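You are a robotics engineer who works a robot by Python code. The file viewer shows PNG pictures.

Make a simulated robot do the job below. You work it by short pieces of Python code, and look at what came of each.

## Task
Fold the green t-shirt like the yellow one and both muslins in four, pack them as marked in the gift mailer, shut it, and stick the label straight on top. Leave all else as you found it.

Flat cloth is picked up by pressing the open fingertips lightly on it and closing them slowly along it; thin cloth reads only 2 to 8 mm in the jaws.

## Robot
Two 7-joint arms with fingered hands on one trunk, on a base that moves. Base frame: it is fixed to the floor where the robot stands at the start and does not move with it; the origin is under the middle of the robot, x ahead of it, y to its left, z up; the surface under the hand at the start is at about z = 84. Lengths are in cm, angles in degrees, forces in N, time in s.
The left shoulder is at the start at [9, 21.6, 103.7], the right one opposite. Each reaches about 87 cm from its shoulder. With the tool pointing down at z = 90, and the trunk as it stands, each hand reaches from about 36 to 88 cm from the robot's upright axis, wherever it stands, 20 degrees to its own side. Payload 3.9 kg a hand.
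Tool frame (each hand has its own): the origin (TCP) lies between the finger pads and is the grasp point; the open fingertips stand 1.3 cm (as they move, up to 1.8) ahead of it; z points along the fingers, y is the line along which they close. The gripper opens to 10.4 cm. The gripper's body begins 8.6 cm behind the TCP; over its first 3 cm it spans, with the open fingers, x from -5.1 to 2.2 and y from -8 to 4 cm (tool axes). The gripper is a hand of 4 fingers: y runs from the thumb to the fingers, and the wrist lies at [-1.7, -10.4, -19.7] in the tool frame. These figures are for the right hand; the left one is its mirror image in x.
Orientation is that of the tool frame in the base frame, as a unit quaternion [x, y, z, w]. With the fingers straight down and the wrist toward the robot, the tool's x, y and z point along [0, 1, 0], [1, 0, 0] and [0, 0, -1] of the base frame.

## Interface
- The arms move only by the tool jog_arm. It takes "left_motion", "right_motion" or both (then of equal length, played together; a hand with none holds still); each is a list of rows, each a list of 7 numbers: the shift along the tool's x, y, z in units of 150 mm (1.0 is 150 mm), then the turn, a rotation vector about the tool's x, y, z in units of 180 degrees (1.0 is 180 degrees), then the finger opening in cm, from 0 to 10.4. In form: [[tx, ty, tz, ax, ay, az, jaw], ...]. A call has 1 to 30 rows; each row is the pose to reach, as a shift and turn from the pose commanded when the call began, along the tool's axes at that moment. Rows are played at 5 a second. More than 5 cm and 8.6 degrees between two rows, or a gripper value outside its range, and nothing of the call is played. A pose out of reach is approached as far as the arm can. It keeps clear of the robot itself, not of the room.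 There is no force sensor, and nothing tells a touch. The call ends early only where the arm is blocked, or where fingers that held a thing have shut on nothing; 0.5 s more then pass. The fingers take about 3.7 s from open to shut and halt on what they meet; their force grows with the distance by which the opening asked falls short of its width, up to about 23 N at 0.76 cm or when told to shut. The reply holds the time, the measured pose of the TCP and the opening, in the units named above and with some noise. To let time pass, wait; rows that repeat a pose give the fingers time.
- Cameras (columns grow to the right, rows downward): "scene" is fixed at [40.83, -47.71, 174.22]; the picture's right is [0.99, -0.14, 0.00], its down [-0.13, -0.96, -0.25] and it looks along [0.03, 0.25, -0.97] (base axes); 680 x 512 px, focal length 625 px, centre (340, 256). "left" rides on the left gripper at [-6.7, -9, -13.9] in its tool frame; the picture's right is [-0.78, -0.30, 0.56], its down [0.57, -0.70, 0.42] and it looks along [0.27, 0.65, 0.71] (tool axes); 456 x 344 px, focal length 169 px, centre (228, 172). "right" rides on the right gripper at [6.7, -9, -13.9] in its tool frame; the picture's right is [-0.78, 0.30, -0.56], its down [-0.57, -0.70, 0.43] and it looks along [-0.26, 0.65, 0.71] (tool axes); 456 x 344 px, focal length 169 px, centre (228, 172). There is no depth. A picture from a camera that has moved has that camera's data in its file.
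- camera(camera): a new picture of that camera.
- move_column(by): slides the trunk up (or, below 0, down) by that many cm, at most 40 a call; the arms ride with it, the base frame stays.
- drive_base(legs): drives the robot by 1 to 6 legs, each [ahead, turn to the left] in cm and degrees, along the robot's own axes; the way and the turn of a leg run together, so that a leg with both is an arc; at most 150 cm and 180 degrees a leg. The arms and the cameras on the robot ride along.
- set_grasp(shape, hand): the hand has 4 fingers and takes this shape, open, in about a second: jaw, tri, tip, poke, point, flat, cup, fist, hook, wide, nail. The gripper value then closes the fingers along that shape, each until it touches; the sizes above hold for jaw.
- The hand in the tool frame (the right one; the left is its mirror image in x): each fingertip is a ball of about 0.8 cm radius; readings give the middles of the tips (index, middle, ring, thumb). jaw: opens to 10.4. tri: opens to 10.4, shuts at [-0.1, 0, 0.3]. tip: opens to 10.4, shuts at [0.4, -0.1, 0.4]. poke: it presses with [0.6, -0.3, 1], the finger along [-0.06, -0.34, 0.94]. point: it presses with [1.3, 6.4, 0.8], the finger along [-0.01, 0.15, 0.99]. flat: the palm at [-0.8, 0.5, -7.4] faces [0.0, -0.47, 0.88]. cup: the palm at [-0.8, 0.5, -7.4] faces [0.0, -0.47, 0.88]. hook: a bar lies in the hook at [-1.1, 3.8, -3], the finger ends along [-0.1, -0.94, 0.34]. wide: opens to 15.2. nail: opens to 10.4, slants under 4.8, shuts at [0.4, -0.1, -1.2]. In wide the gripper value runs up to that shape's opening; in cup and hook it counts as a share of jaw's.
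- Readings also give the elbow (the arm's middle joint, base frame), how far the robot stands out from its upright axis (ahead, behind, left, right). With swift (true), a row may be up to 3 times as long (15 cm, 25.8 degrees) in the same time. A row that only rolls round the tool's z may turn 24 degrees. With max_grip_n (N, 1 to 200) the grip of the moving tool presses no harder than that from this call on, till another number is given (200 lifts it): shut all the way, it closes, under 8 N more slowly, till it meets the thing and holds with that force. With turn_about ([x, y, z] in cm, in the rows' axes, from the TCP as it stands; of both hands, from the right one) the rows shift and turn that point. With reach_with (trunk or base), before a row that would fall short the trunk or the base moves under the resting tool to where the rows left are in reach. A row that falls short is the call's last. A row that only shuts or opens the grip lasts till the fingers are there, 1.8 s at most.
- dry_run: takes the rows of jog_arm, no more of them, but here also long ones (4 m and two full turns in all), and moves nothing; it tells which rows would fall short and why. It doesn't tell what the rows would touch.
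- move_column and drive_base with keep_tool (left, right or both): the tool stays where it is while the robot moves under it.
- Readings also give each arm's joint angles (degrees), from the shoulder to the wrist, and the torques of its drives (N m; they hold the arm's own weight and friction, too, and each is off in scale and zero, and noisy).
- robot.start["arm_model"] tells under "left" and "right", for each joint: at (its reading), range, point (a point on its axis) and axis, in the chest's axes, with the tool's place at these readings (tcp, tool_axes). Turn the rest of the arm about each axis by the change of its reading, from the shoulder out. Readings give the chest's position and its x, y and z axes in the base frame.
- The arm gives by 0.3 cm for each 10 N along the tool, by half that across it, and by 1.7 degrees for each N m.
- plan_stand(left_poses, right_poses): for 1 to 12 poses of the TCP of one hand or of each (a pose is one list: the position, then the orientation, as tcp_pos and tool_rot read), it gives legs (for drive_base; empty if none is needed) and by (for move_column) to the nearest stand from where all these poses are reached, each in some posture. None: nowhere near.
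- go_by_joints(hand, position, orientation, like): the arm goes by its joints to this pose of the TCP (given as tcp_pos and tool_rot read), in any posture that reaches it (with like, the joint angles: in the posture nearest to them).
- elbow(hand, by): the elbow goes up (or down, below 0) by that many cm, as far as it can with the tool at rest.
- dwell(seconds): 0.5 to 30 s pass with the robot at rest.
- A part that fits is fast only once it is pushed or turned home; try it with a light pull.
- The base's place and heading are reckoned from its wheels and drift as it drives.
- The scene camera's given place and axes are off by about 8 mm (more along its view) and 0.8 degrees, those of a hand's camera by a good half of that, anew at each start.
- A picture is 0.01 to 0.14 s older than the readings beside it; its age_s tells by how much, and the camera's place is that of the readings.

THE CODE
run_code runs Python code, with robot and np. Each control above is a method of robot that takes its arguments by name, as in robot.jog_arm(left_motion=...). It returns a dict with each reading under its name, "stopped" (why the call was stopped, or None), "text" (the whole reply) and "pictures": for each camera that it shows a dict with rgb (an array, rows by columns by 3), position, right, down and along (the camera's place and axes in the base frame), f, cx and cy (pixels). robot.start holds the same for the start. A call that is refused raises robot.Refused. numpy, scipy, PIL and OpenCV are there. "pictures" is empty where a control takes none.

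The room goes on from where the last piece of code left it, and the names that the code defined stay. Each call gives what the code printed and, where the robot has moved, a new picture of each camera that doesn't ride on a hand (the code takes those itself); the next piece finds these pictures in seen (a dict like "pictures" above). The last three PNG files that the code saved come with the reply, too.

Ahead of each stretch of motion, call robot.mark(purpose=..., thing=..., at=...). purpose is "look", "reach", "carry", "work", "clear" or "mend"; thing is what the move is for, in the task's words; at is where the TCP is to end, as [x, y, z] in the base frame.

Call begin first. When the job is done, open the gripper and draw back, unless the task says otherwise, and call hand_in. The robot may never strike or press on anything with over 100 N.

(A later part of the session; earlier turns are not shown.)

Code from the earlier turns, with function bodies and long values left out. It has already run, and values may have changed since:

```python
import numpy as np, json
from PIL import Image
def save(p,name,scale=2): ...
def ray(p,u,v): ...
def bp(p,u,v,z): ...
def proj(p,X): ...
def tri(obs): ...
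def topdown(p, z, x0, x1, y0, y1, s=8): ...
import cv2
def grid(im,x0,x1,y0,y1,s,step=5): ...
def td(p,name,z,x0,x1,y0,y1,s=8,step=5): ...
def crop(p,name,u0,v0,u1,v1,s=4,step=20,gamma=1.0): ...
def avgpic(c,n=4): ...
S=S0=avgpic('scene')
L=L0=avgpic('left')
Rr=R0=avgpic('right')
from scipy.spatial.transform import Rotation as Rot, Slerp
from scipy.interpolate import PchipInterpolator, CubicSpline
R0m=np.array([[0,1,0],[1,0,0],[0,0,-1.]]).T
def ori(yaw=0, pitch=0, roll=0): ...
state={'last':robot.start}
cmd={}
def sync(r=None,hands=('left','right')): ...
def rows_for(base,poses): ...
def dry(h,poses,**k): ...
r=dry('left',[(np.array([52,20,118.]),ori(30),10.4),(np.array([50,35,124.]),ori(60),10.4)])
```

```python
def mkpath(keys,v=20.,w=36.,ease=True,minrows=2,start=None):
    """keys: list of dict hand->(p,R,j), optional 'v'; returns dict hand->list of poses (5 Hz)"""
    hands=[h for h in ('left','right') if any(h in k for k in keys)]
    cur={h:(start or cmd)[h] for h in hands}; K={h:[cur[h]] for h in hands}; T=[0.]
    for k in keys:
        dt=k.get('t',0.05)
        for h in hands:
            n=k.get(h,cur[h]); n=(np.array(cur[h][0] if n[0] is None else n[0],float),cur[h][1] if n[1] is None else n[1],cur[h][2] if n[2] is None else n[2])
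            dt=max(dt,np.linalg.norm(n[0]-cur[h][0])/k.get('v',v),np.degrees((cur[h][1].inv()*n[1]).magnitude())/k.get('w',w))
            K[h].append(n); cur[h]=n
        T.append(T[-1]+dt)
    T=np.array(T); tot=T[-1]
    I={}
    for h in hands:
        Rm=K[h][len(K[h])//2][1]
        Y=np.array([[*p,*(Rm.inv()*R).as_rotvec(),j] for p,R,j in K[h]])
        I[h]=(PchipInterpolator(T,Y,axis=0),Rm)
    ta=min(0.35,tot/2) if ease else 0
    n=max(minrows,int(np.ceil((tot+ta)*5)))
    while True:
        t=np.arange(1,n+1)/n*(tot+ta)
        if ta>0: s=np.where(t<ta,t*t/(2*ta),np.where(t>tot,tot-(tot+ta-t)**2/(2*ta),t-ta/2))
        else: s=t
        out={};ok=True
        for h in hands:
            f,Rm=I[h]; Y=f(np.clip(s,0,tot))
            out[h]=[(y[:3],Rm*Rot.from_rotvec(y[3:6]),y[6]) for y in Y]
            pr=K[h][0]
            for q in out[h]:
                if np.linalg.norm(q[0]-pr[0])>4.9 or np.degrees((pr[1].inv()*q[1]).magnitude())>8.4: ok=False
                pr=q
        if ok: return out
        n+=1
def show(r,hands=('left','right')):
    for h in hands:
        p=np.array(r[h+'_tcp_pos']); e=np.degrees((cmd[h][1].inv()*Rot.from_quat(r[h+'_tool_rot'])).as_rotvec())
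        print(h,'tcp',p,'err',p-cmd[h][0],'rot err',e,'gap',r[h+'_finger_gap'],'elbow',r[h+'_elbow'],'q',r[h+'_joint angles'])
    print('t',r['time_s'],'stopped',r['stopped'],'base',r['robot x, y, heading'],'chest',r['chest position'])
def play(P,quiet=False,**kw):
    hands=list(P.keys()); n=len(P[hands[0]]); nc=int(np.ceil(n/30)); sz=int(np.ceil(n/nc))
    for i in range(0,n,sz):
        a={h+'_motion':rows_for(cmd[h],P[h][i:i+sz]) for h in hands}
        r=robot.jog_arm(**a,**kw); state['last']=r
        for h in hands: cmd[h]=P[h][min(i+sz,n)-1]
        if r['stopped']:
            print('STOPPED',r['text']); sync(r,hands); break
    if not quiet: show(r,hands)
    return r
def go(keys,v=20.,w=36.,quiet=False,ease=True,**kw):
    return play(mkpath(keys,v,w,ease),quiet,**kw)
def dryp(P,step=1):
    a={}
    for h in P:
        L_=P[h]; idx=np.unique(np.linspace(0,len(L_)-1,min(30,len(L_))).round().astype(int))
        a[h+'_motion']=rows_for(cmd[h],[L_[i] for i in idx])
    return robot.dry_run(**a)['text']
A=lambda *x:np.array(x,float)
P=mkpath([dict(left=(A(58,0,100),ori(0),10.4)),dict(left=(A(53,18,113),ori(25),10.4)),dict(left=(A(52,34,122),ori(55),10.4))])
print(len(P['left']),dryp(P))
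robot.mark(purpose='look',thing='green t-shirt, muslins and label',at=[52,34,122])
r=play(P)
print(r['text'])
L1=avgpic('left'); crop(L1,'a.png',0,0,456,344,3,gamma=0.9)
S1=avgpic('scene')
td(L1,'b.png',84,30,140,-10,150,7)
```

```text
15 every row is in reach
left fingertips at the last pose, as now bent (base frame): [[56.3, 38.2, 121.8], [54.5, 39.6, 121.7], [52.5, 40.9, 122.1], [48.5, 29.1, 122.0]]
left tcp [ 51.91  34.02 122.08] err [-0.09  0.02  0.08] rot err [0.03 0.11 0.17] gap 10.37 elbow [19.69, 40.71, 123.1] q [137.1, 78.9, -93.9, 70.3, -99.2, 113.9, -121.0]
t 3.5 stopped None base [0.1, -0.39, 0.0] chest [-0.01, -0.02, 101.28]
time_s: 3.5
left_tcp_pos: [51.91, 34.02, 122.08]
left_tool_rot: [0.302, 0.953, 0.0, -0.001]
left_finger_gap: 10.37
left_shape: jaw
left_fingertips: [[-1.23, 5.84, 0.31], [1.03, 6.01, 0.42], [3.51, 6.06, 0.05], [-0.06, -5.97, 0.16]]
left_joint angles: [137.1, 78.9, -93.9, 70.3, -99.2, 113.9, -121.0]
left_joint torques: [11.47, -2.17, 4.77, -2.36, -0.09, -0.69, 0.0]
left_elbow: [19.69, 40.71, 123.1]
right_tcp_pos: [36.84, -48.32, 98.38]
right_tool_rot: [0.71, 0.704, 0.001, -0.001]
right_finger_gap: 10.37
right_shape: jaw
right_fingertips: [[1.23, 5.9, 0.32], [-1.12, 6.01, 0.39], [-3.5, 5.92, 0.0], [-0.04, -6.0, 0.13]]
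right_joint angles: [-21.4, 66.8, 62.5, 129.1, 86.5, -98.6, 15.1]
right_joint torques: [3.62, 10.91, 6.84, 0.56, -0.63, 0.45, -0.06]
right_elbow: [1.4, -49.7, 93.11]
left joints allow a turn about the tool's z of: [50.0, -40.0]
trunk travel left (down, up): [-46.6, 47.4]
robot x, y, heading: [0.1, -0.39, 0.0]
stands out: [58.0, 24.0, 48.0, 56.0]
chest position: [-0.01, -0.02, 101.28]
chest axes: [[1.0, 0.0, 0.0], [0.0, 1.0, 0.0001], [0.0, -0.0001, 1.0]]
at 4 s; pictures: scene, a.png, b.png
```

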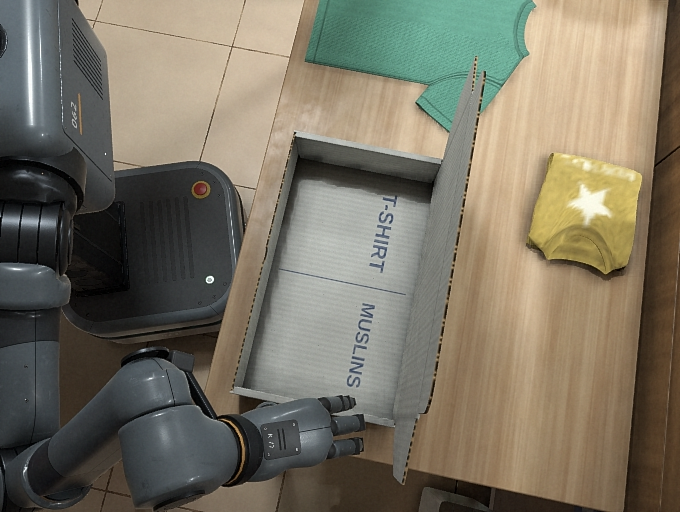

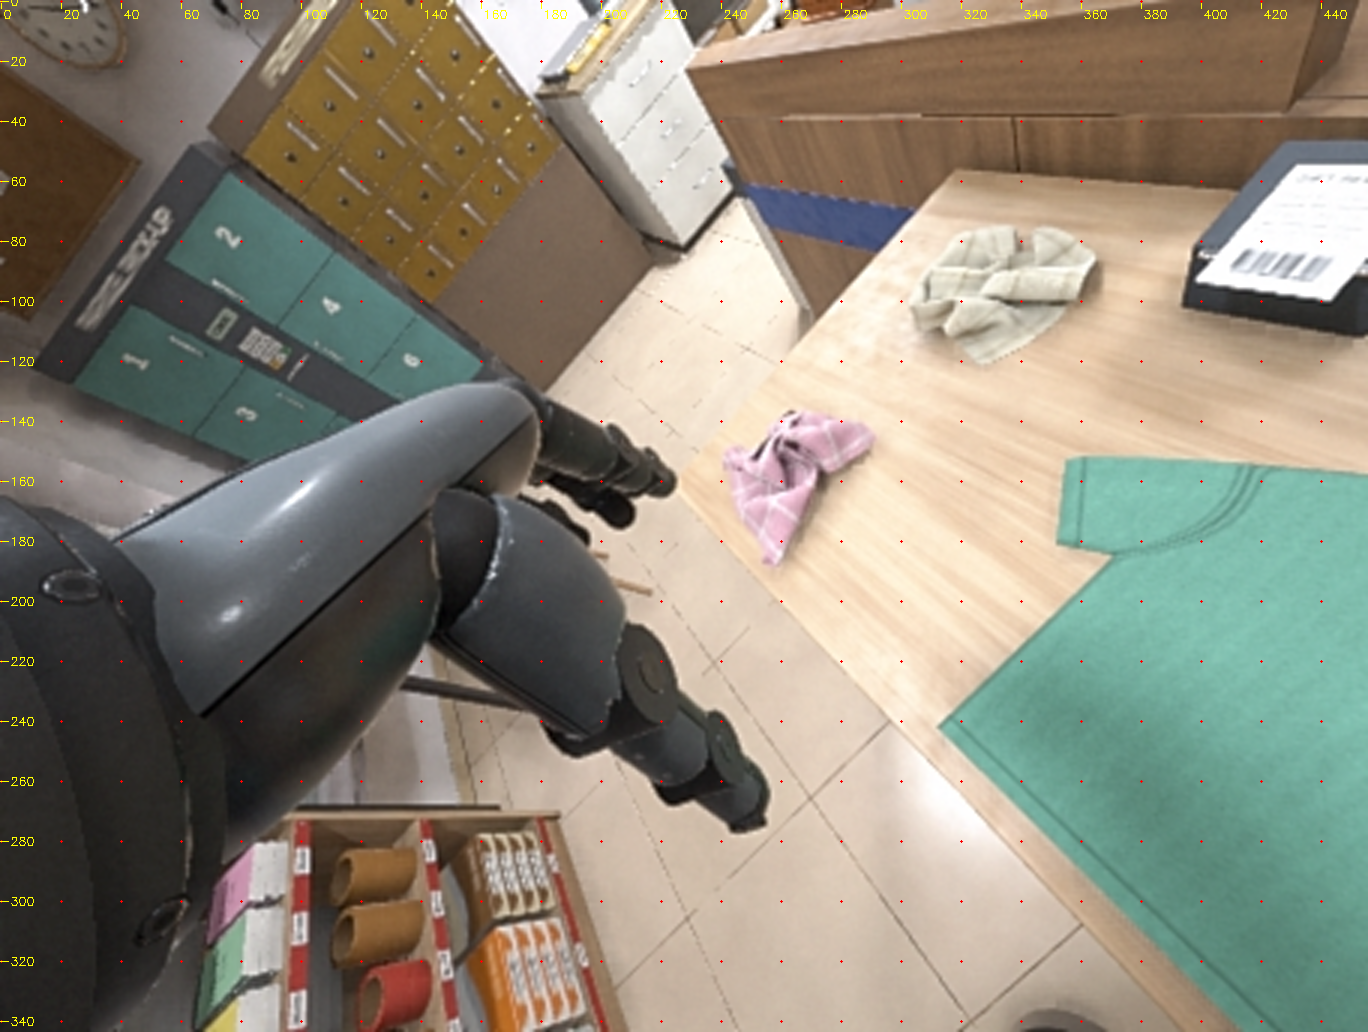

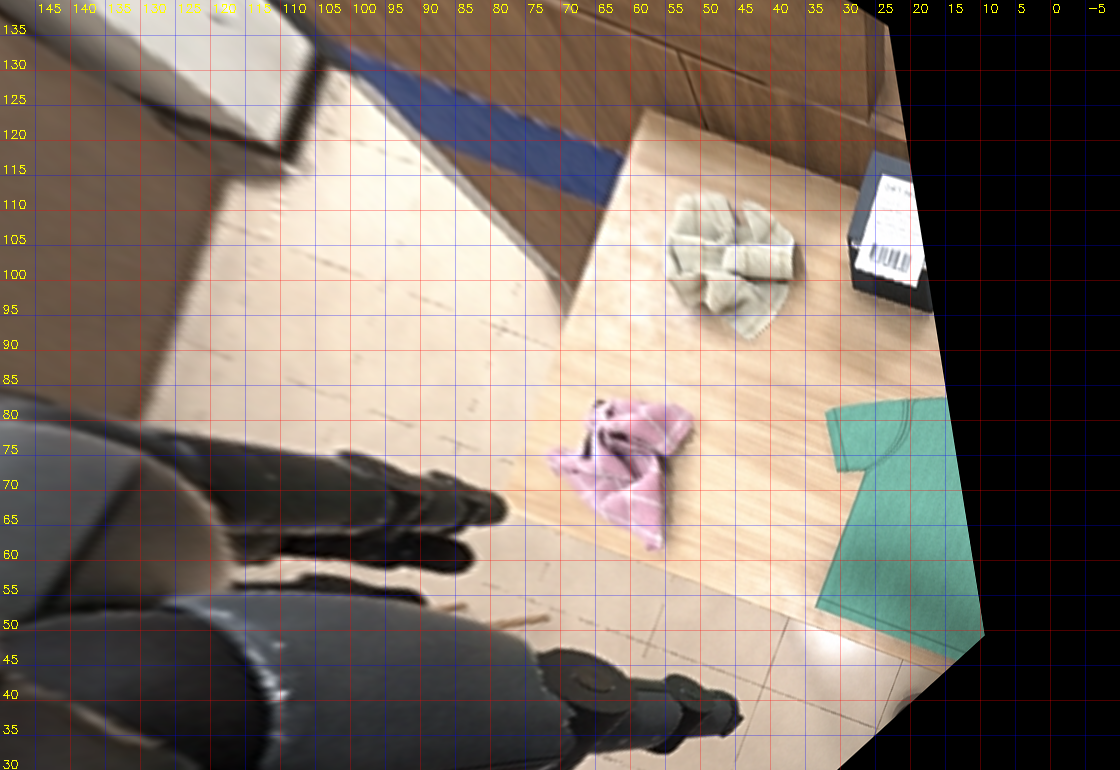

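```python
crop(L1,'a.png',220,50,400,200,7,step=10)
crop(L1,'b.png',300,30,456,260,6,step=10)
crop(S1,'c.png',280,0,560,180,5,step=10)
print(tri([(L0,129.5,254),(L1,352,181)]),tri([(L0,141,247),(L1,371,184.5)]),tri([(L0,67,341),(L1,257,187)]),tri([(L0,216,183),(S1,500,87)]))
print('base front',bp(S1,245,235,25),bp(S1,245,235,35))
# table edges in scene
def edge_pts(p,pts,z): return np.array([bp(p,u,v,z)[:2] for u,v in pts])
for pts in [[(303.5,0),(207.5,385)],[(667.5,0),(625,510)]]:
    e=edge_pts(S1,pts,84); d=e[0]-e[1]; print(e,np.degrees(np.arctan2(d[0],d[1])))
```

```text
(array([72.6 , 30.19, 84.9 ]), [array([0.1, 1.3]), array([ 0.7, -1. ])]) (array([72.95, 26.36, 84.25]), [array([0. , 0.7]), array([ 0.4, -0.5])]) (array([61.67, 55.95, 84.59]), [array([ 0.1, -0.6]), array([-0.2,  0.3])]) (array([71.54, -3.12, 88.83]), [array([ 0.2, -0.1]), array([-0. , -0.3])])
base front [23.46 -1.22 25.  ] [24.62 -4.33 35.  ]
[[ 44.08  19.64]
 [ 22.84 -40.88]] 19.333988950407942
[[104.13  11.27]
 [ 77.24 -65.17]] 19.37748860308143
at 4 s; pictures: a.png, b.png, c.png
```

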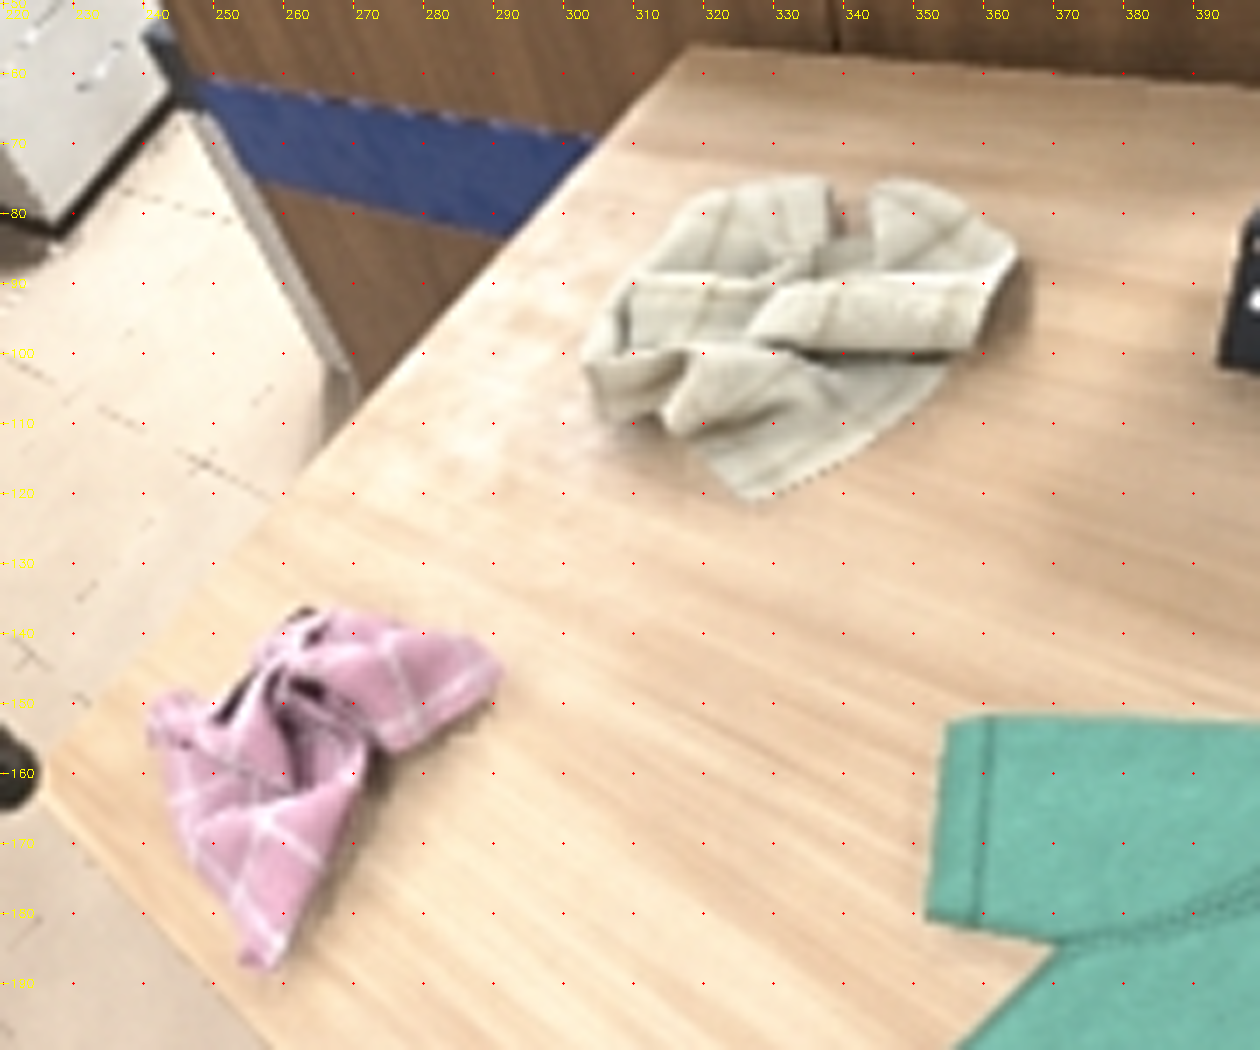

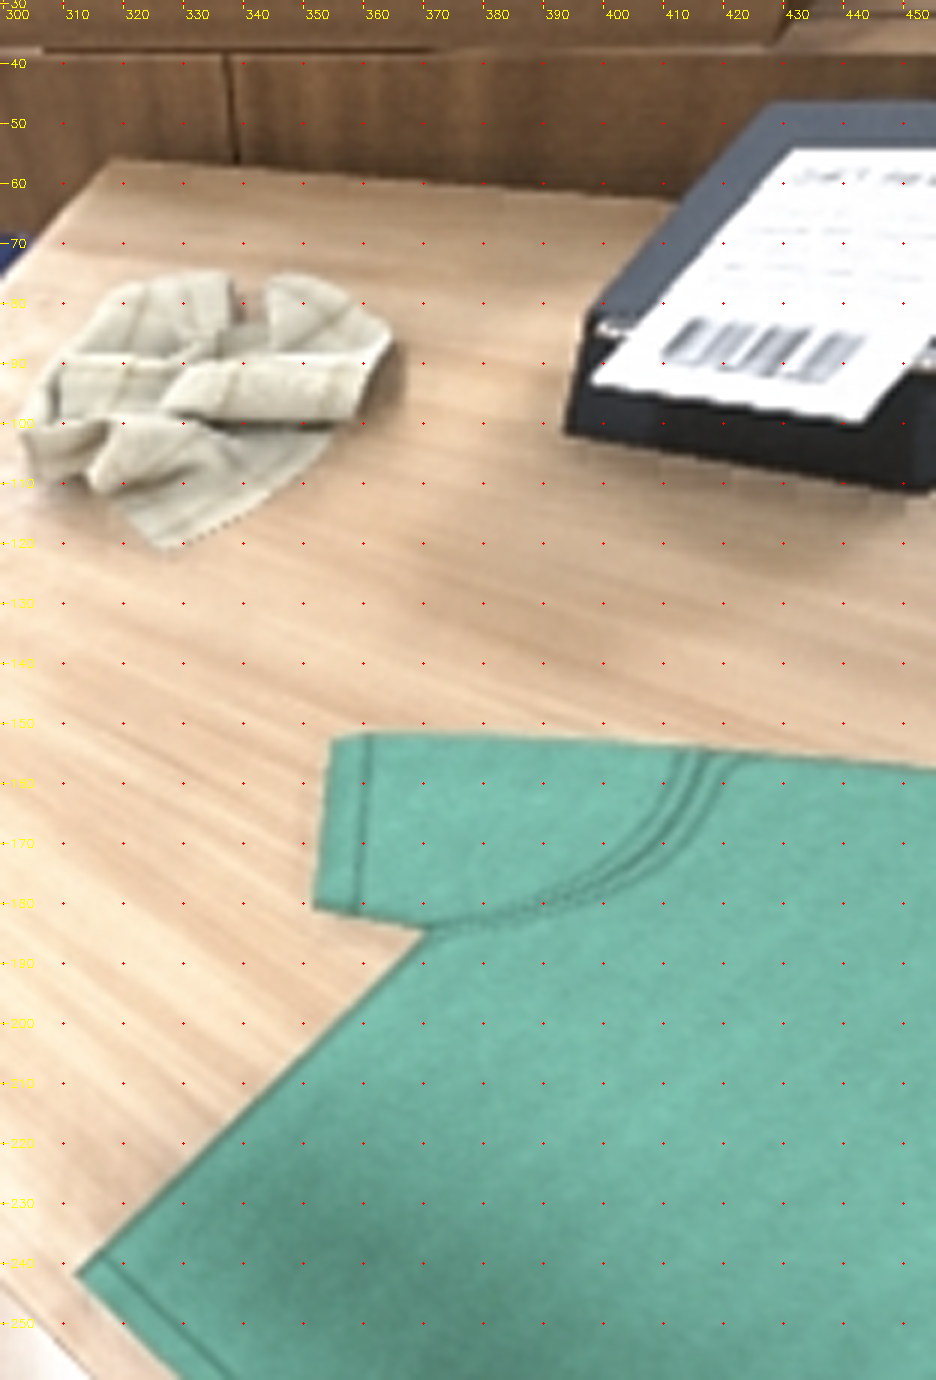

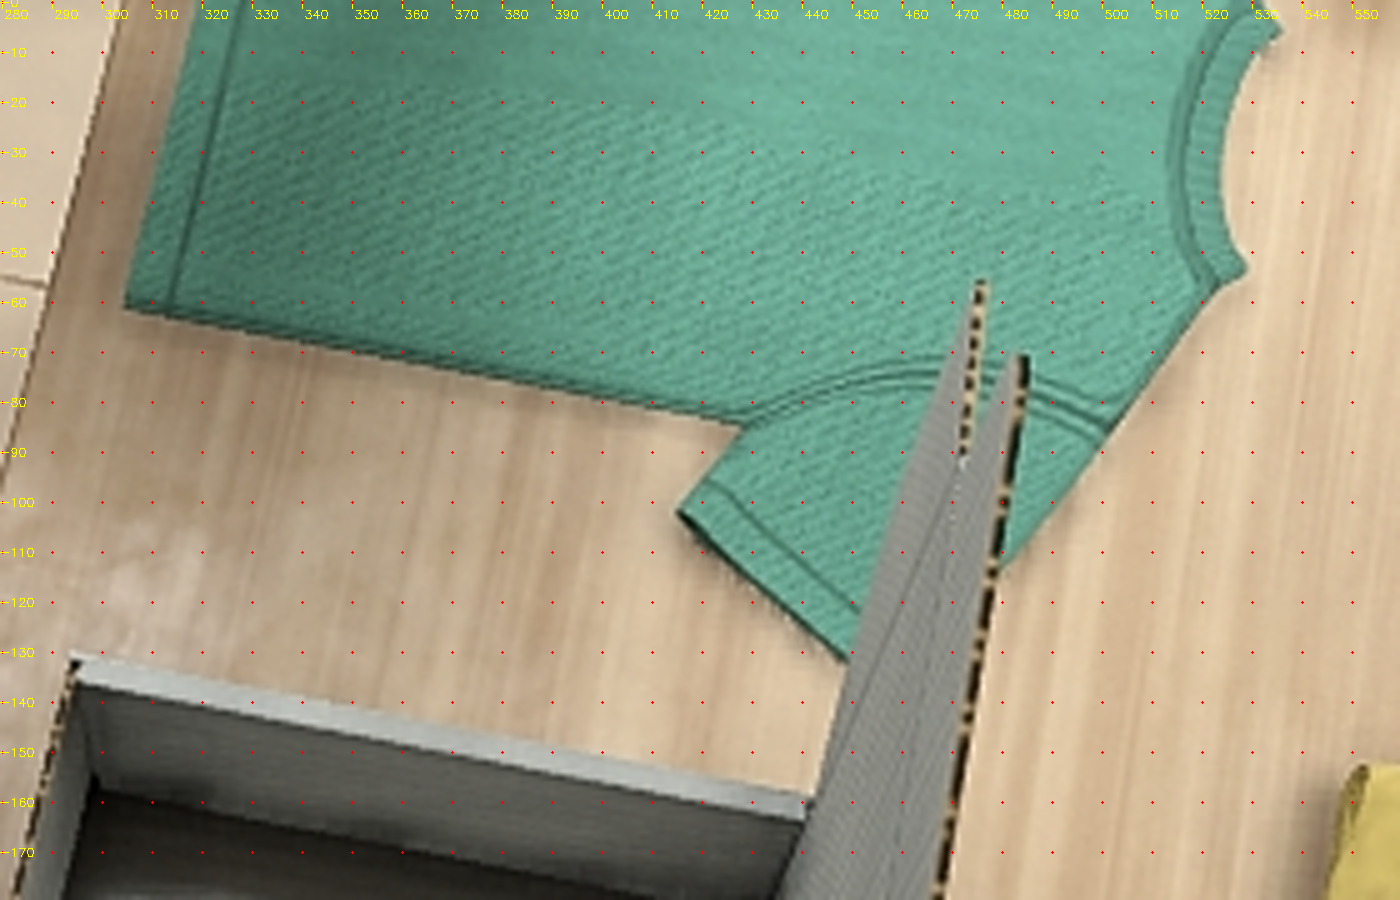

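```python
TH=np.radians(-19.35)
robot.mark(purpose='reach',thing='green t-shirt',at=[40,-13,112])
r=robot.move_column(by=15,keep_tool='both'); state['last']=r; show(r); sync(r)
P=mkpath([dict(right=(A(36,-38,103),ori(0),8),left=(A(53,28,121),ori(30),8)),dict(right=(A(40,-14,112),ori(5),5),left=(A(57,14,118),ori(-30),5))])
print(len(P['left']),dryp(P))
```

```text
left tcp [ 51.96  33.99 121.95] err [-0.04 -0.01 -0.05] rot err [0.07 0.22 0.17] gap 10.37 elbow [17.4, 45.3, 133.23] q [127.4, 91.5, -98.3, 96.3, -97.5, 102.0, -104.6]
right tcp [ 36.78 -48.31  98.32] err [-0.06  0.01 -0.09] rot err [-0.08 -0.08 -0.16] gap 10.37 elbow [-4.59, -44.98, 101.69] q [-31.8, 49.7, 46.7, 136.3, 68.6, -82.3, 6.9]
t 6.2 stopped None base [0.1, -0.39, 0.0] chest [0.02, -0.0, 116.16]
14 right hand would fall short: row 3, 4, 5, 6, 7, 8, 9, 10, 11, 12, 13, 14 (row 3: joint 4 at its end (1 is at the shoulder); short by 1.6 cm and 0.0 degrees; another posture of the arm reaches the last pose; with reach_with the robot looks for a place from which the rows are in reach)
left fingertips at the last pose, as now bent (base frame): [[61.6, 10.1, 117.9], [62.8, 12.0, 117.8], [64.0, 14.1, 118.2], [51.9, 17.0, 118.0]]
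right fingertips at the last pose, as now bent (base frame): [[45.9, -12.3, 111.8], [46.2, -14.6, 111.7], [46.4, -17.0, 112.1], [34.2, -14.5, 112.0]]
at 6 s; pictures: scene
```

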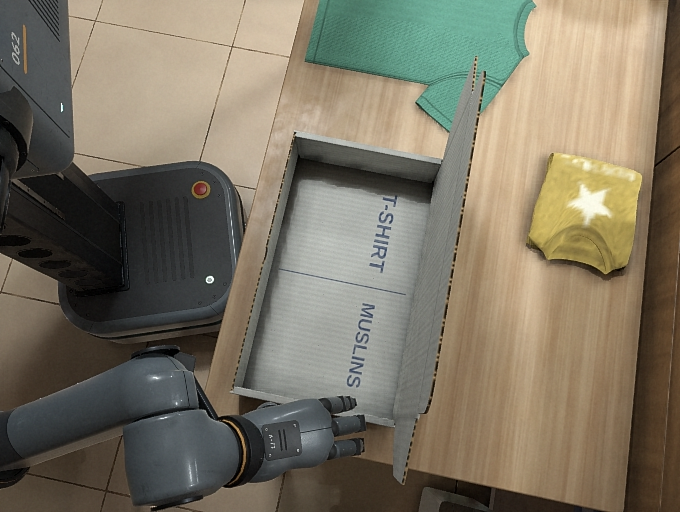

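```python
AM=robot.start['arm_model']
def fk(h,q):
    m=AM[h]; R=np.eye(3); t=np.zeros(3); pts=[];ax=[]
    for i in range(7):
        p=np.array(m['point'][i]); a=np.array(m['axis'][i]); a=a/np.linalg.norm(a)
        pts.append(R@p+t); ax.append(R@a)
        Ri=Rot.from_rotvec(a*np.radians(q[i]-m['at'][i])).as_matrix()
        t=R@(p-Ri@p)+t; R=R@Ri
    return R@np.array(m['tcp'])+t,R@np.array(m['tool_axes']).T,np.array(pts),np.array(ax)
def chest(r=None):
    r=r or state['last']; return np.array(r['chest position']),np.array(r['chest axes']).T
for h in ('left','right'):
    p,R,pts,ax=fk(h,state['last'][h+'_joint angles']); c,Rc=chest(); print(h,Rc@p+c,R,(pts@Rc.T+c))
def ik(h,p,R,q0,ch=None,it=60,wl=1.0):
    c,Rc=ch or chest(); pt=Rc.T@(np.array(p)-c); Rt=Rc.T@R.as_matrix()
    rg=np.array(AM[h]['range']); q=np.array(q0,float); mid=rg.mean(1); half=(rg[:,1]-rg[:,0])/2
    for k in range(it):
        pp,RR,pts,ax=fk(h,q)
        e=np.r_[pt-pp,20*Rot.from_matrix(Rt@RR.T).as_rotvec()]
        if np.linalg.norm(e)<0.02: break
        J=np.vstack([np.cross(ax,pp-pts).T,20*ax.T])
        x=(q-mid)/half; W=1/(1+wl*20*np.abs(x)**8)
        Jw=J*W
        dq=W*(J.T@np.linalg.solve(Jw@J.T+0.5*np.eye(6),e))
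        s=np.max(np.abs(dq)); dq*=min(1,0.2/s)
        q=np.clip(q+np.degrees(dq),rg[:,0]+1,rg[:,1]-1)
    return q,np.linalg.norm(e),pts@Rc.T+c
for yaw in [0,20,40,60]:
  for pos in [(40,-14,112),(44,-14,108),(40,-7,86),(40,17,86),(46,-14,112)]:
    q,e,pts=ik('right',pos,ori(yaw),state['last']['right_joint angles'])
    print(yaw,pos,round(e,2),q.round(0),pts[3].round(0))
```

```text
left [ 51.96  34.04 122.02] [[-0.82  0.58 -0.  ]
 [ 0.58  0.82 -0.  ]
 [ 0.   -0.   -1.  ]] [[  7.01  15.37 116.17]
 [  8.64  21.35 119.32]
 [ 10.51  28.9  123.14]
 [ 17.36  45.37 133.16]
 [ 27.18  42.52 138.01]
 [ 44.61  26.47 141.69]
 [ 46.5   29.18 137.3 ]]
right [ 36.78 -48.31  98.36] [[ 0.01  1.    0.  ]
 [ 1.   -0.01  0.  ]
 [ 0.    0.   -1.  ]] [[  7.01 -15.34 116.17]
 [  5.93 -22.2  116.47]
 [  2.07 -28.49 111.9 ]
 [ -4.57 -44.95 101.72]
 [  5.66 -46.48 106.28]
 [ 26.29 -49.97 117.99]
 [ 29.61 -49.98 113.61]]
0 (40, -14, 112) 4.42 [-48. 120.  82. 143.  91. -74.  81.] [ 13. -47. 131.]
0 (44, -14, 108) 1.6 [-42. 126.  64. 143.  82. -65.  84.] [ 15. -45. 132.]
0 (40, -7, 86) 0.0 [ 10.  34. -54. 139.  -5. -98.  63.] [ 14. -36.  92.]
0 (40, 17, 86) 0.0 [  44.    2.  -75.  104.    6. -107.   88.] [ 28. -18.  96.]
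0 (46, -14, 112) 0.0 [-10. 137.  39. 139.  99. -55.  77.] [ 12. -41. 138.]
20 (40, -14, 112) 3.73 [-47. 114.  79. 143.  97. -63.  56.] [ 11. -48. 129.]
20 (44, -14, 108) 0.96 [-33. 122.  54. 143.  89. -52.  58.] [ 13. -46. 131.]
20 (40, -7, 86) 0.0 [  4.  36. -46. 142.   5. -86.  41.] [ 11. -38.  92.]
20 (40, 17, 86) 0.0 [ 41.   8. -73. 110.   7. -95.  70.] [ 28. -21.  95.]
20 (46, -14, 112) 0.0 [ -6. 133.  33. 138. 107. -45.  50.] [ 11. -42. 137.]
40 (40, -14, 112) 0.58 [-24. 113.  57. 143. 112. -55.  27.] [ 10. -48. 129.]
40 (44, -14, 108) 0.89 [ 34.  74. -10. 143.  84. -81.  30.] [ 20. -49. 112.]
40 (40, -7, 86) 0.01 [  5.  41. -39. 143.  23. -78.  21.] [ 12. -40.  93.]
40 (40, 17, 86) 0.0 [ 40.  13. -70. 114.  14. -84.  50.] [ 27. -24.  95.]
40 (46, -14, 112) 0.0 [ 53.  87. -23. 138.  96. -71.  29.] [ 19. -49. 120.]
60 (40, -14, 112) 0.01 [  6. 122.  26. 137. 140. -49. -10.] [  9. -46. 133.]
60 (44, -14, 108) 0.0 [ 40.  85. -15. 138. 104. -68.   5.] [ 18. -49. 118.]
60 (40, -7, 86) 0.0 [  9.  48. -35. 141.  45. -72.   3.] [ 14. -42.  96.]
60 (40, 17, 86) 0.0 [ 41.  16. -66. 115.  28. -75.  29.] [ 28. -25.  96.]
60 (46, -14, 112) 0.0 [ 51.  82. -20. 132. 107. -73.   4.] [ 21. -49. 119.]
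at 6 s; pictures: none, as the robot has not moved
```

```python
robot.mark(purpose='reach',thing='green t-shirt',at=[46,2,106])
r=robot.drive_base(legs=[[-6,0]]); state['last']=r; sync(r); show(r)
bx,by,bh=r['robot x, y, heading']; B=A(bx,by,0)
P=mkpath([dict(right=(B+A(45,-36,103),ori(5),8),left=(B+A(56,26,120),ori(20),8)),dict(right=(B+A(49,-16,107),ori(10),5),left=(B+A(60,15,118),ori(-20),5))])
t=dryp(P);print(len(P['left']),t)
if t.startswith('every'):
    r=play(P)
```

```text
left tcp [ 46.09  33.93 121.97] err [0. 0. 0.] rot err [0. 0. 0.] gap 10.37 elbow [11.4, 45.32, 133.2] q [127.4, 91.4, -98.3, 96.3, -97.5, 102.1, -104.7]
right tcp [ 30.85 -48.36  98.35] err [0. 0. 0.] rot err [0. 0. 0.] gap 10.37 elbow [-10.59, -45.0, 101.69] q [-31.7, 49.8, 46.8, 136.3, 68.6, -82.4, 7.0]
t 7.8 stopped None base [-6.25, 0.03, -0.1] chest [-5.89, -0.02, 116.14]
13 every row is in reach
left fingertips at the last pose, as now bent (base frame): [[58.7, 11.9, 117.8], [59.6, 14.0, 117.7], [60.4, 16.3, 118.1], [48.0, 17.1, 118.0]]
right fingertips at the last pose, as now bent (base frame): [[48.2, -13.7, 106.8], [48.7, -16.0, 106.7], [49.1, -18.4, 107.1], [36.7, -17.0, 107.0]]
left tcp [ 53.6   15.01 118.07] err [-0.15 -0.02  0.07] rot err [-0.29  0.22 -0.05] gap 4.93 elbow [18.6, 42.1, 131.9] q [112.3, 77.4, -90.5, 89.5, -74.1, 63.5, -163.5]
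right tcp [ 42.58 -15.95 107.02] err [-0.17  0.02  0.02] rot err [-0.16 -0.01  0.02] gap 5.02 elbow [15.6, -48.01, 114.71] q [45.0, 76.1, -27.1, 141.7, 66.1, -86.1, 60.6]
t 10.9 stopped None base [-6.25, 0.03, -0.1] chest [-6.01, -0.03, 116.12]
at 11 s; pictures: scene
```

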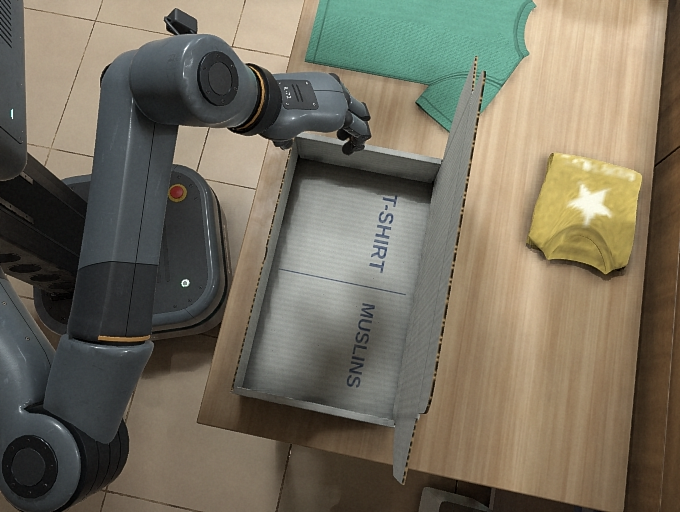

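```python
def snap(n=3,cams=('scene','left','right')):
    out={}
    for c in cams:
        p=avgpic(c,n); p['cam']=c; p['state']=state['last']; out[c]=p
    return out
for p,c in [(S0,'scene'),(S1,'scene'),(L0,'left'),(L1,'left'),(R0,'right')]: p['cam']=c
V2=snap(4); S2,L2,R2=V2['scene'],V2['left'],V2['right']
crop(L2,'a.png',0,0,456,344,3,gamma=0.9); crop(R2,'b.png',0,0,456,344,3,gamma=0.9); crop(S2,'c.png',180,40,500,440,3)
```

```text
at 11 s; pictures: a.png, b.png, c.png
```

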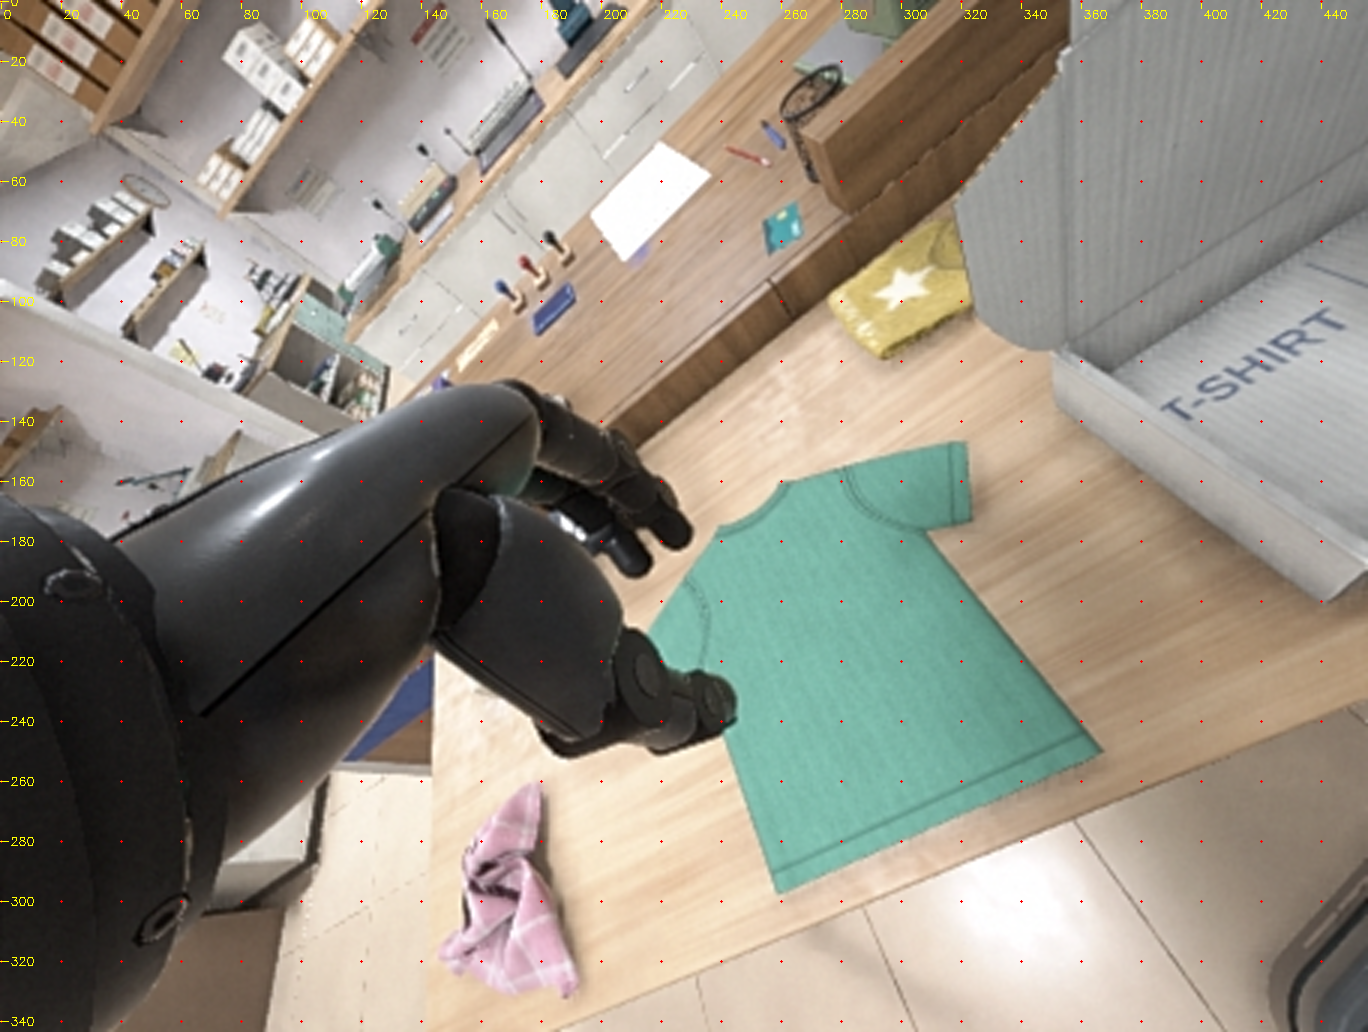

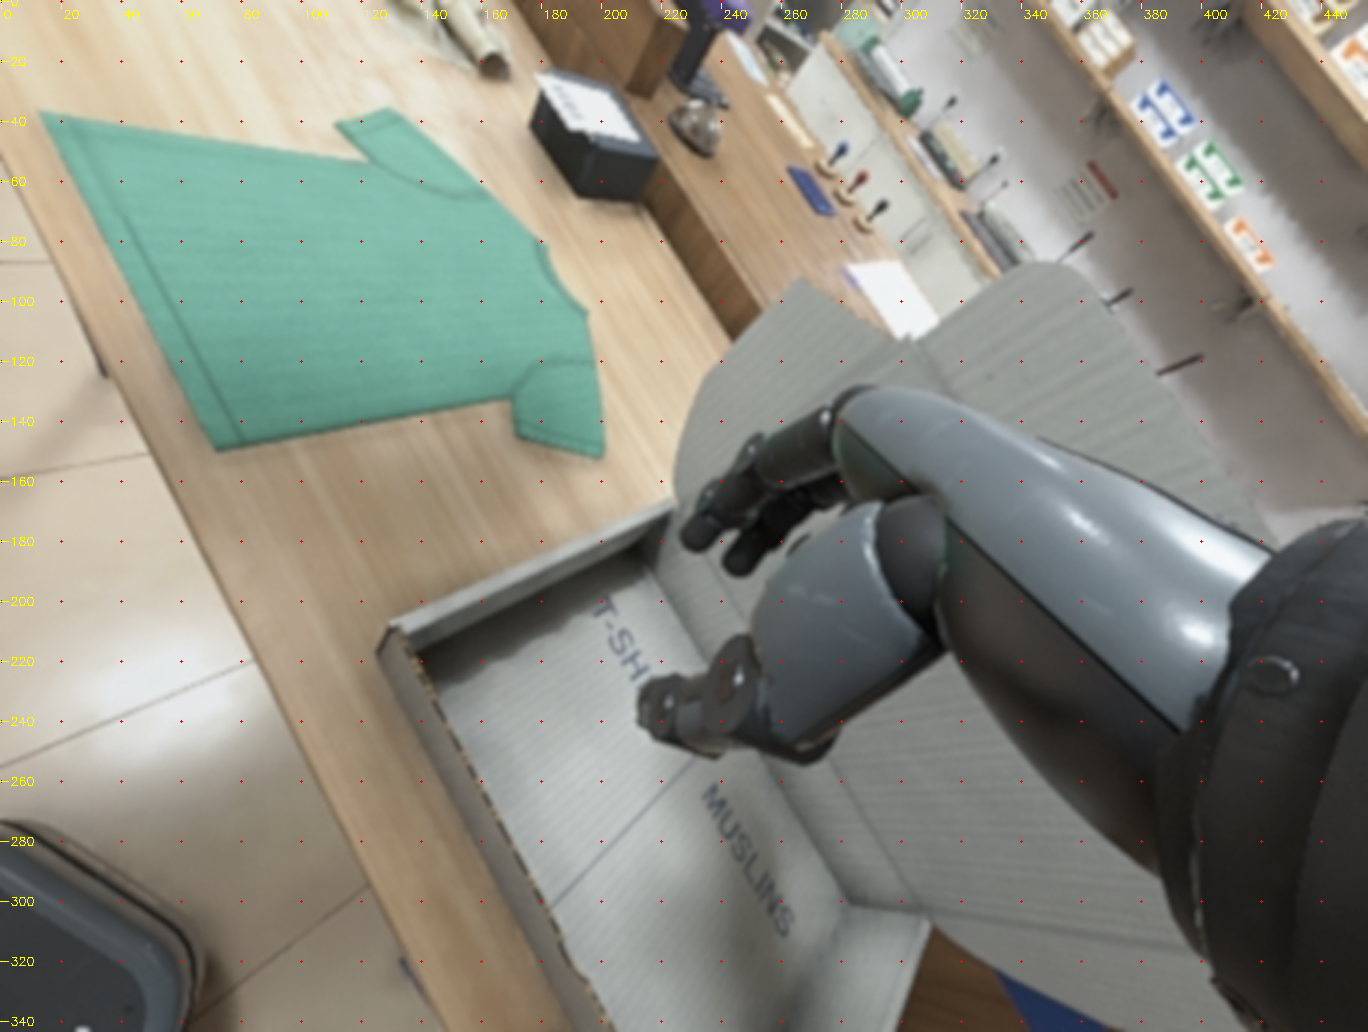

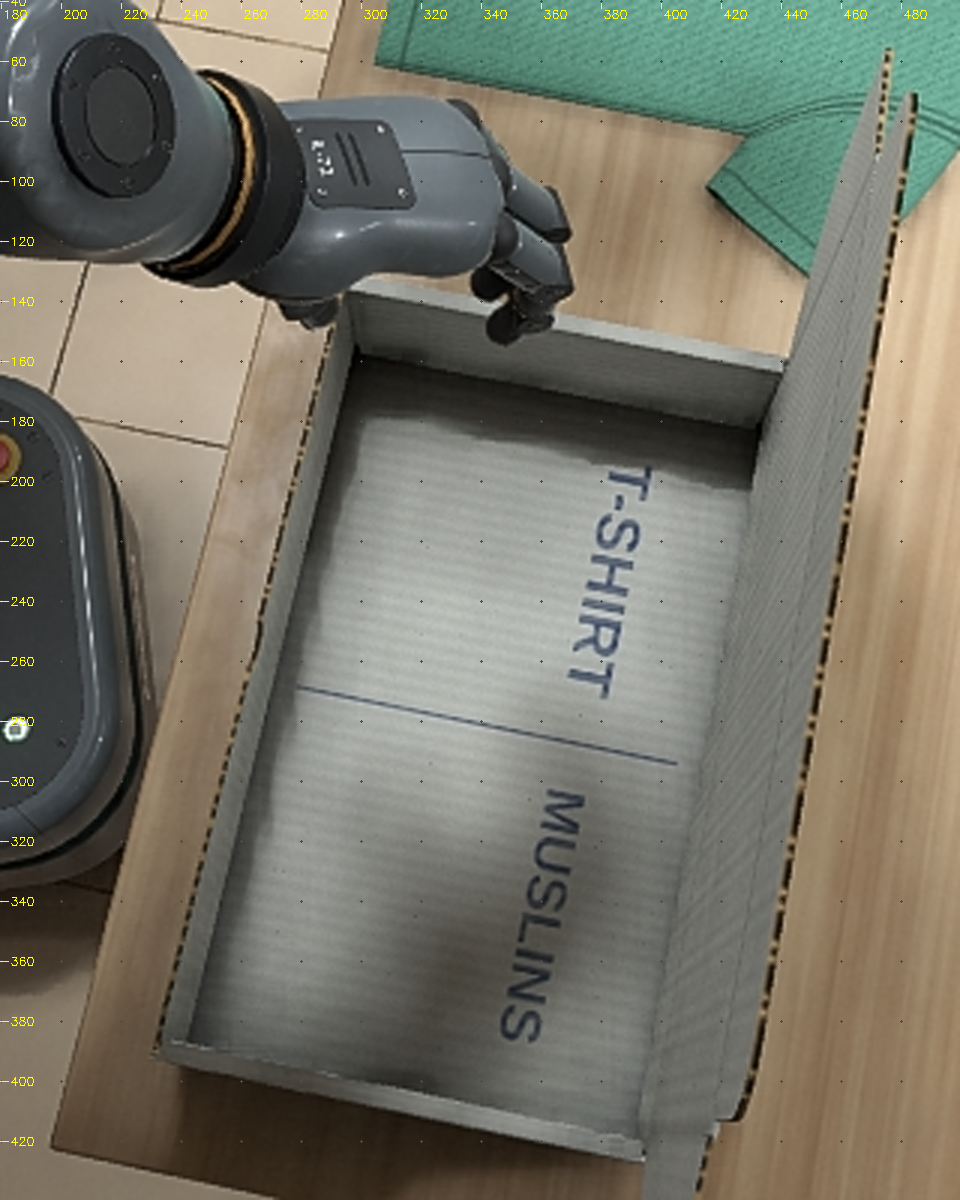

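```python
from scipy.optimize import least_squares
def topdown(p,z,x0,x1,y0,y1,s=8,table=True):
    xs=x1-np.arange(int((x1-x0)*s))/s; ys=y1-np.arange(int((y1-y0)*s))/s
    X,Y=np.meshgrid(xs,ys,indexing='ij')
    if table: X,Y=X*np.cos(TH)-Y*np.sin(TH),X*np.sin(TH)+Y*np.cos(TH)
    D=np.stack([X,Y,np.full_like(X,z)],-1)-p['position']
    zz=D@p['along']; zz=np.where(zz<1e-3,1e-3,zz)
    u=p['cx']+p['f']*(D@p['right'])/zz-0.5; v=p['cy']+p['f']*(D@p['down'])/zz-0.5
    return cv2.remap(p['rgb'],u.astype(np.float32),v.astype(np.float32),cv2.INTER_CUBIC)
Rt=Rot.from_euler('z',TH)
def W(u,v=None,z=None): return Rt.apply(A(u,v,z) if v is not None else np.array(u,float))
def Tb(X): return Rt.inv().apply(np.array(X,float))
def camcorr(p,d):
    M=np.array([p['right'],p['down'],p['along']]).T
    M2=M@Rot.from_rotvec(d[3:6],degrees=True).as_matrix()
    q=dict(p); q['position']=p['position']+M@d[:3]; q['right'],q['down'],q['along']=M2.T; return q
IM=dict(S=S1,L0=L0,L1=L1,L2=L2,R0=R0,R2=R2)
OBS=dict(
 hemR=dict(S=(305,61.4),L2=(367.7,250.3),R2=(72,150.3)),
 hemL=dict(L1=(312.7,242.3),L2=(259.7,297.7),R2=(13.3,37)),
 armR=dict(S=(428.2,85.6),L2=(309,177),R2=(170.7,133)),
 sbR=dict(S=(415.4,102.4),L2=(324,173.3),R2=(172.3,145.3)),
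 stR=dict(L0=(263,198),L2=(322,147),R2=(201.3,152.7)),
 neckR=dict(S=(529.4,53.8),L2=(261,160.3),R2=(196,105)),
 neckL=dict(S=(536.2,6.2),L2=(239.3,175.3),R2=(182.3,81)),
 sbL=dict(L0=(129.7,254.7),L1=(352.2,181.3),R2=(111.3,41.3)),
 armL=dict(L0=(141,248),L1=(371.3,185.3),R2=(122.7,53.7)),
 stL=dict(L1=(355.5,153),R2=(130,35.7)),
 lineFar=dict(S=(405.7,294.7),R0=(157.3,117.7),L2=(436,87.7)),
 lineNear=dict(S=(279,268.7),R0=(31,154)),
 T=dict(S=(397,195.3),L0=(355,229.7),L2=(386.7,136)),
 frontL=dict(S=(294.6,131.4),R2=(130,208.3)),
 frontR=dict(S=(230,392.4),R0=(121.3,280)),
 flapL=dict(S=(476,56.2),L0=(127,85.3),R2=(266.7,92.7),L2=(318.3,66.7)),
 star=dict(S=(589.3,205),L2=(301,95.7)),
 pink=dict(L0=(66.7,341.7),L1=(257.9,188.6),L2=(189,332)),
 lidR=dict(S=(419.6,413.6),R0=(370.5,60.5)),
 hingeL=dict(S=(442,159.4),L0=(297.5,178.5),L2=(351.5,117),R2=(224,166.5)),
)
plane=['hemR','hemL','armR','sbR','stR','neckR','neckL','sbL','armL','stL']
def tips(r,h):
    return np.array(r[h+'_tcp_pos'])+Rot.from_quat(r[h+'_tool_rot']).apply(np.array(r[h+'_fingertips']))
st2=S2['state']; tl,tr=tips(st2,'left'),tips(st2,'right')
FING=[('L2',tl[0],(225,177.7),0),('L2',tl[1],(211.7,187.3),0),('R2',tr[0],(232.3,178.7),0),('R2',tr[1],(246.3,186.7),0),('S',tr[2],(347.7,148.7),1),('S',tr[1],(342.3,134.3),1)]
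names=list(OBS); X0=np.array([tri([(IM[k],*uv) for k,uv in OBS[n].items()])[0] for n in names])
hk=['L0','L1','L2','R0','R2']
def unpack(x):
    C=dict(scene=x[0:6],left=x[6:12],right=x[12:18]); E={k:x[18+6*i:24+6*i] for i,k in enumerate(hk)}
    return C,E,x[48],x[49:].reshape(-1,3)
def res(x):
    C,E,zs,X=unpack(x); out=[C['scene']/[.6,.6,1.0,.6,.6,.6],C['left']/.35,C['right']/.35]+[E[k]/[.2,.2,.2,.15,.15,.15] for k in hk]
    cam={k:camcorr(IM[k],C[IM[k]['cam']]+E.get(k,0)) for k in IM}; cam0={k:camcorr(IM[k],C[IM[k]['cam']]) for k in IM}
    for n,Xi in zip(names,X):
        for k,uv in OBS[n].items(): out.append((proj(cam[k],Xi)-uv)/0.7)
        if n in plane: out.append([(Xi[2]-zs)/0.1])
    for k,Xi,uv,w in FING: out.append((proj(cam0[k],Xi)-uv)/(2.5 if w else 1.2))
    return np.concatenate(out)
sol=least_squares(res,np.r_[np.zeros(48),84.3,X0.ravel()],loss='soft_l1')
CAL,E,zs,X=unpack(sol.x); print(CAL,zs,sol.cost); print(E)
cam={k:camcorr(IM[k],CAL[IM[k]['cam']]+E.get(k,0)) for k in IM}
PT={}
for n,Xi in zip(names,X): PT[n]=Tb(Xi); print(n,Tb(Xi),[np.round(proj(cam[k],Xi)-uv,1) for k,uv in OBS[n].items()])
print(res(sol.x)[-12:])
cov=np.linalg.inv(sol.jac.T@sol.jac); print('sd z',np.sqrt(cov[48,48]))
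def cc(p): return camcorr(p,CAL[p['cam']])
for u,v in [(303.5,0),(197,422.3),(667.5,0),(625,510)]: print(Tb(bp(cc(S1),u,v,zs-0.3)))
```

```text
{'scene': array([-0.14,  1.01, -0.61,  0.3 ,  0.56,  0.23]), 'left': array([ 0.34,  0.08,  0.05, -0.47, -0.09, -0.02]), 'right': array([-0.44,  0.05, -0.34, -0.3 ,  0.18, -0.28])} 84.47336574566967 23.16003736414345
{'L0': array([-0.02,  0.02, -0.05, -0.02, -0.02,  0.03]), 'L1': array([-0.04, -0.01, -0.05, -0.01, -0.04, -0.02]), 'L2': array([ 0.04,  0.26,  0.12, -0.05,  0.02, -0.  ]), 'R0': array([-0.15, -0.04, -0.19,  0.  , -0.03, -0.12]), 'R2': array([ 0.23, -0.02,  0.07, -0.03,  0.11,  0.05])}
hemR [38.8  21.7  84.44] [array([ 0. , -0.4]), array([0.5, 0. ]), array([ 0.3, -0.1])]
hemL [39.18 48.53 84.45] [array([0.7, 0.3]), array([-0.6,  0.4]), array([ 0. , -0.1])]
armR [59.15 21.23 84.49] [array([ 0.2, -0.1]), array([ 0. , -0.1]), array([-0.5,  0.3])]
sbR [57.64 17.79 84.51] [array([0.3, 0.4]), array([-0. ,  0.3]), array([-0.5, -0.1])]
stR [64.64 13.22 84.48] [array([-0.3, -0.6]), array([0.4, 0.3]), array([-0.3,  0.5])]
neckR [74.39 30.12 84.46] [array([-0.4,  0.4]), array([-1. , -0.1]), array([ 0.6, -1.2])]
neckL [74.49 39.43 84.46] [array([-0.2, -0.3]), array([-0.1, -0.1]), array([0.5, 0.5])]
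sbL [58.07 52.28 84.53] [array([1. , 0.1]), array([-0.1, -0.6]), array([-0.3,  0.3])]
armL [59.43 48.45 84.44] [array([-0.4, -0.1]), array([0.2, 0.2]), array([ 0. , -0.1])]
stL [65.25 56.6  84.48] [array([-0.2,  0.1]), array([0.3, 0. ])]
lineFar [ 61.22 -13.17  84.13] [array([-0.3,  0.2]), array([-0.1, -0.1]), array([-0.3, -0.2])]
lineNear [ 42.11 -12.91  84.17] [array([-0., -0.]), array([0., 0.])]
T [57.32  1.7  84.7 ] [array([-0.2,  0.1]), array([0., 0.]), array([-0.4, -0.2])]
frontL [40.83  6.1  91.07] [array([-0.,  0.]), array([ 0., -0.])]
frontR [ 40.3  -31.79  90.5 ] [array([ 0.4, -0.4]), array([0.1, 0.4])]
flapL [ 62.65  10.84 109.99] [array([-0.2, -0.1]), array([ 0. , -0.2]), array([0.2, 0. ]), array([-0.1,  0.5])]
star [86.16  5.58 85.46] [array([ 0.2, -0.1]), array([0.6, 0.2])]
pink [38.84 72.49 84.79] [array([-0.1,  0.1]), array([-2. , -0.2]), array([ 0.6, -0.4])]
lidR [ 62.3  -30.56 112.95] [array([-0.1,  0.5]), array([-0.2, -0.4])]
hingeL [62.67  5.66 91.74] [array([1. , 0.1]), array([-0. ,  0.9]), array([ 0.5, -0.1]), array([ 0.2, -0.3])]
[ 0.24 -0.42  0.14 -0.09 -0.2  -0.3  -0.24  0.73 -0.28 -0.59 -0.41 -0.32]
sd z 0.37151207771953487
[36.15 33.06 84.17]
[ 35.65 -36.65  84.17]
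[96.19 45.18 84.17]
[ 95.38 -36.7   84.17]
at 11 s; pictures: none, as the robot has not moved
```

```python
robot.mark(purpose='reach',thing='green t-shirt',at=[float(x) for x in W(45,14,107)])
r=robot.drive_base(legs=[[0,67.6],[32,0],[0,-87]]); state['last']=r; sync(r); show(r)
print(Tb(r['chest position']),np.degrees(np.arctan2(r['chest axes'][0][1],r['chest axes'][0][0])))
V3=snap(4); S3,L3,R3=V3['scene'],V3['left'],V3['right']
crop(L3,'a.png',0,0,456,344,3,gamma=0.9); crop(R3,'b.png',0,0,456,344,3,gamma=0.9)
```

```text
left tcp [ 68.33  24.61 118.05] err [0. 0. 0.] rot err [0. 0. 0.] gap 4.96 elbow [44.09, 61.6, 131.91] q [111.9, 77.3, -90.2, 89.3, -73.7, 63.6, -164.0]
right tcp [ 47.86  -1.08 107.02] err [0. 0. 0.] rot err [0. 0. 0.] gap 5.02 elbow [11.9, -22.59, 114.69] q [45.0, 76.0, -27.1, 141.7, 66.1, -86.1, 60.5]
t 19.8 stopped None base [6.49, 30.11, -19.1] chest [7.04, 29.76, 116.14]
[ -3.22  30.41 116.14] -19.014772464605525
at 20 s; pictures: scene, a.png, b.png
```

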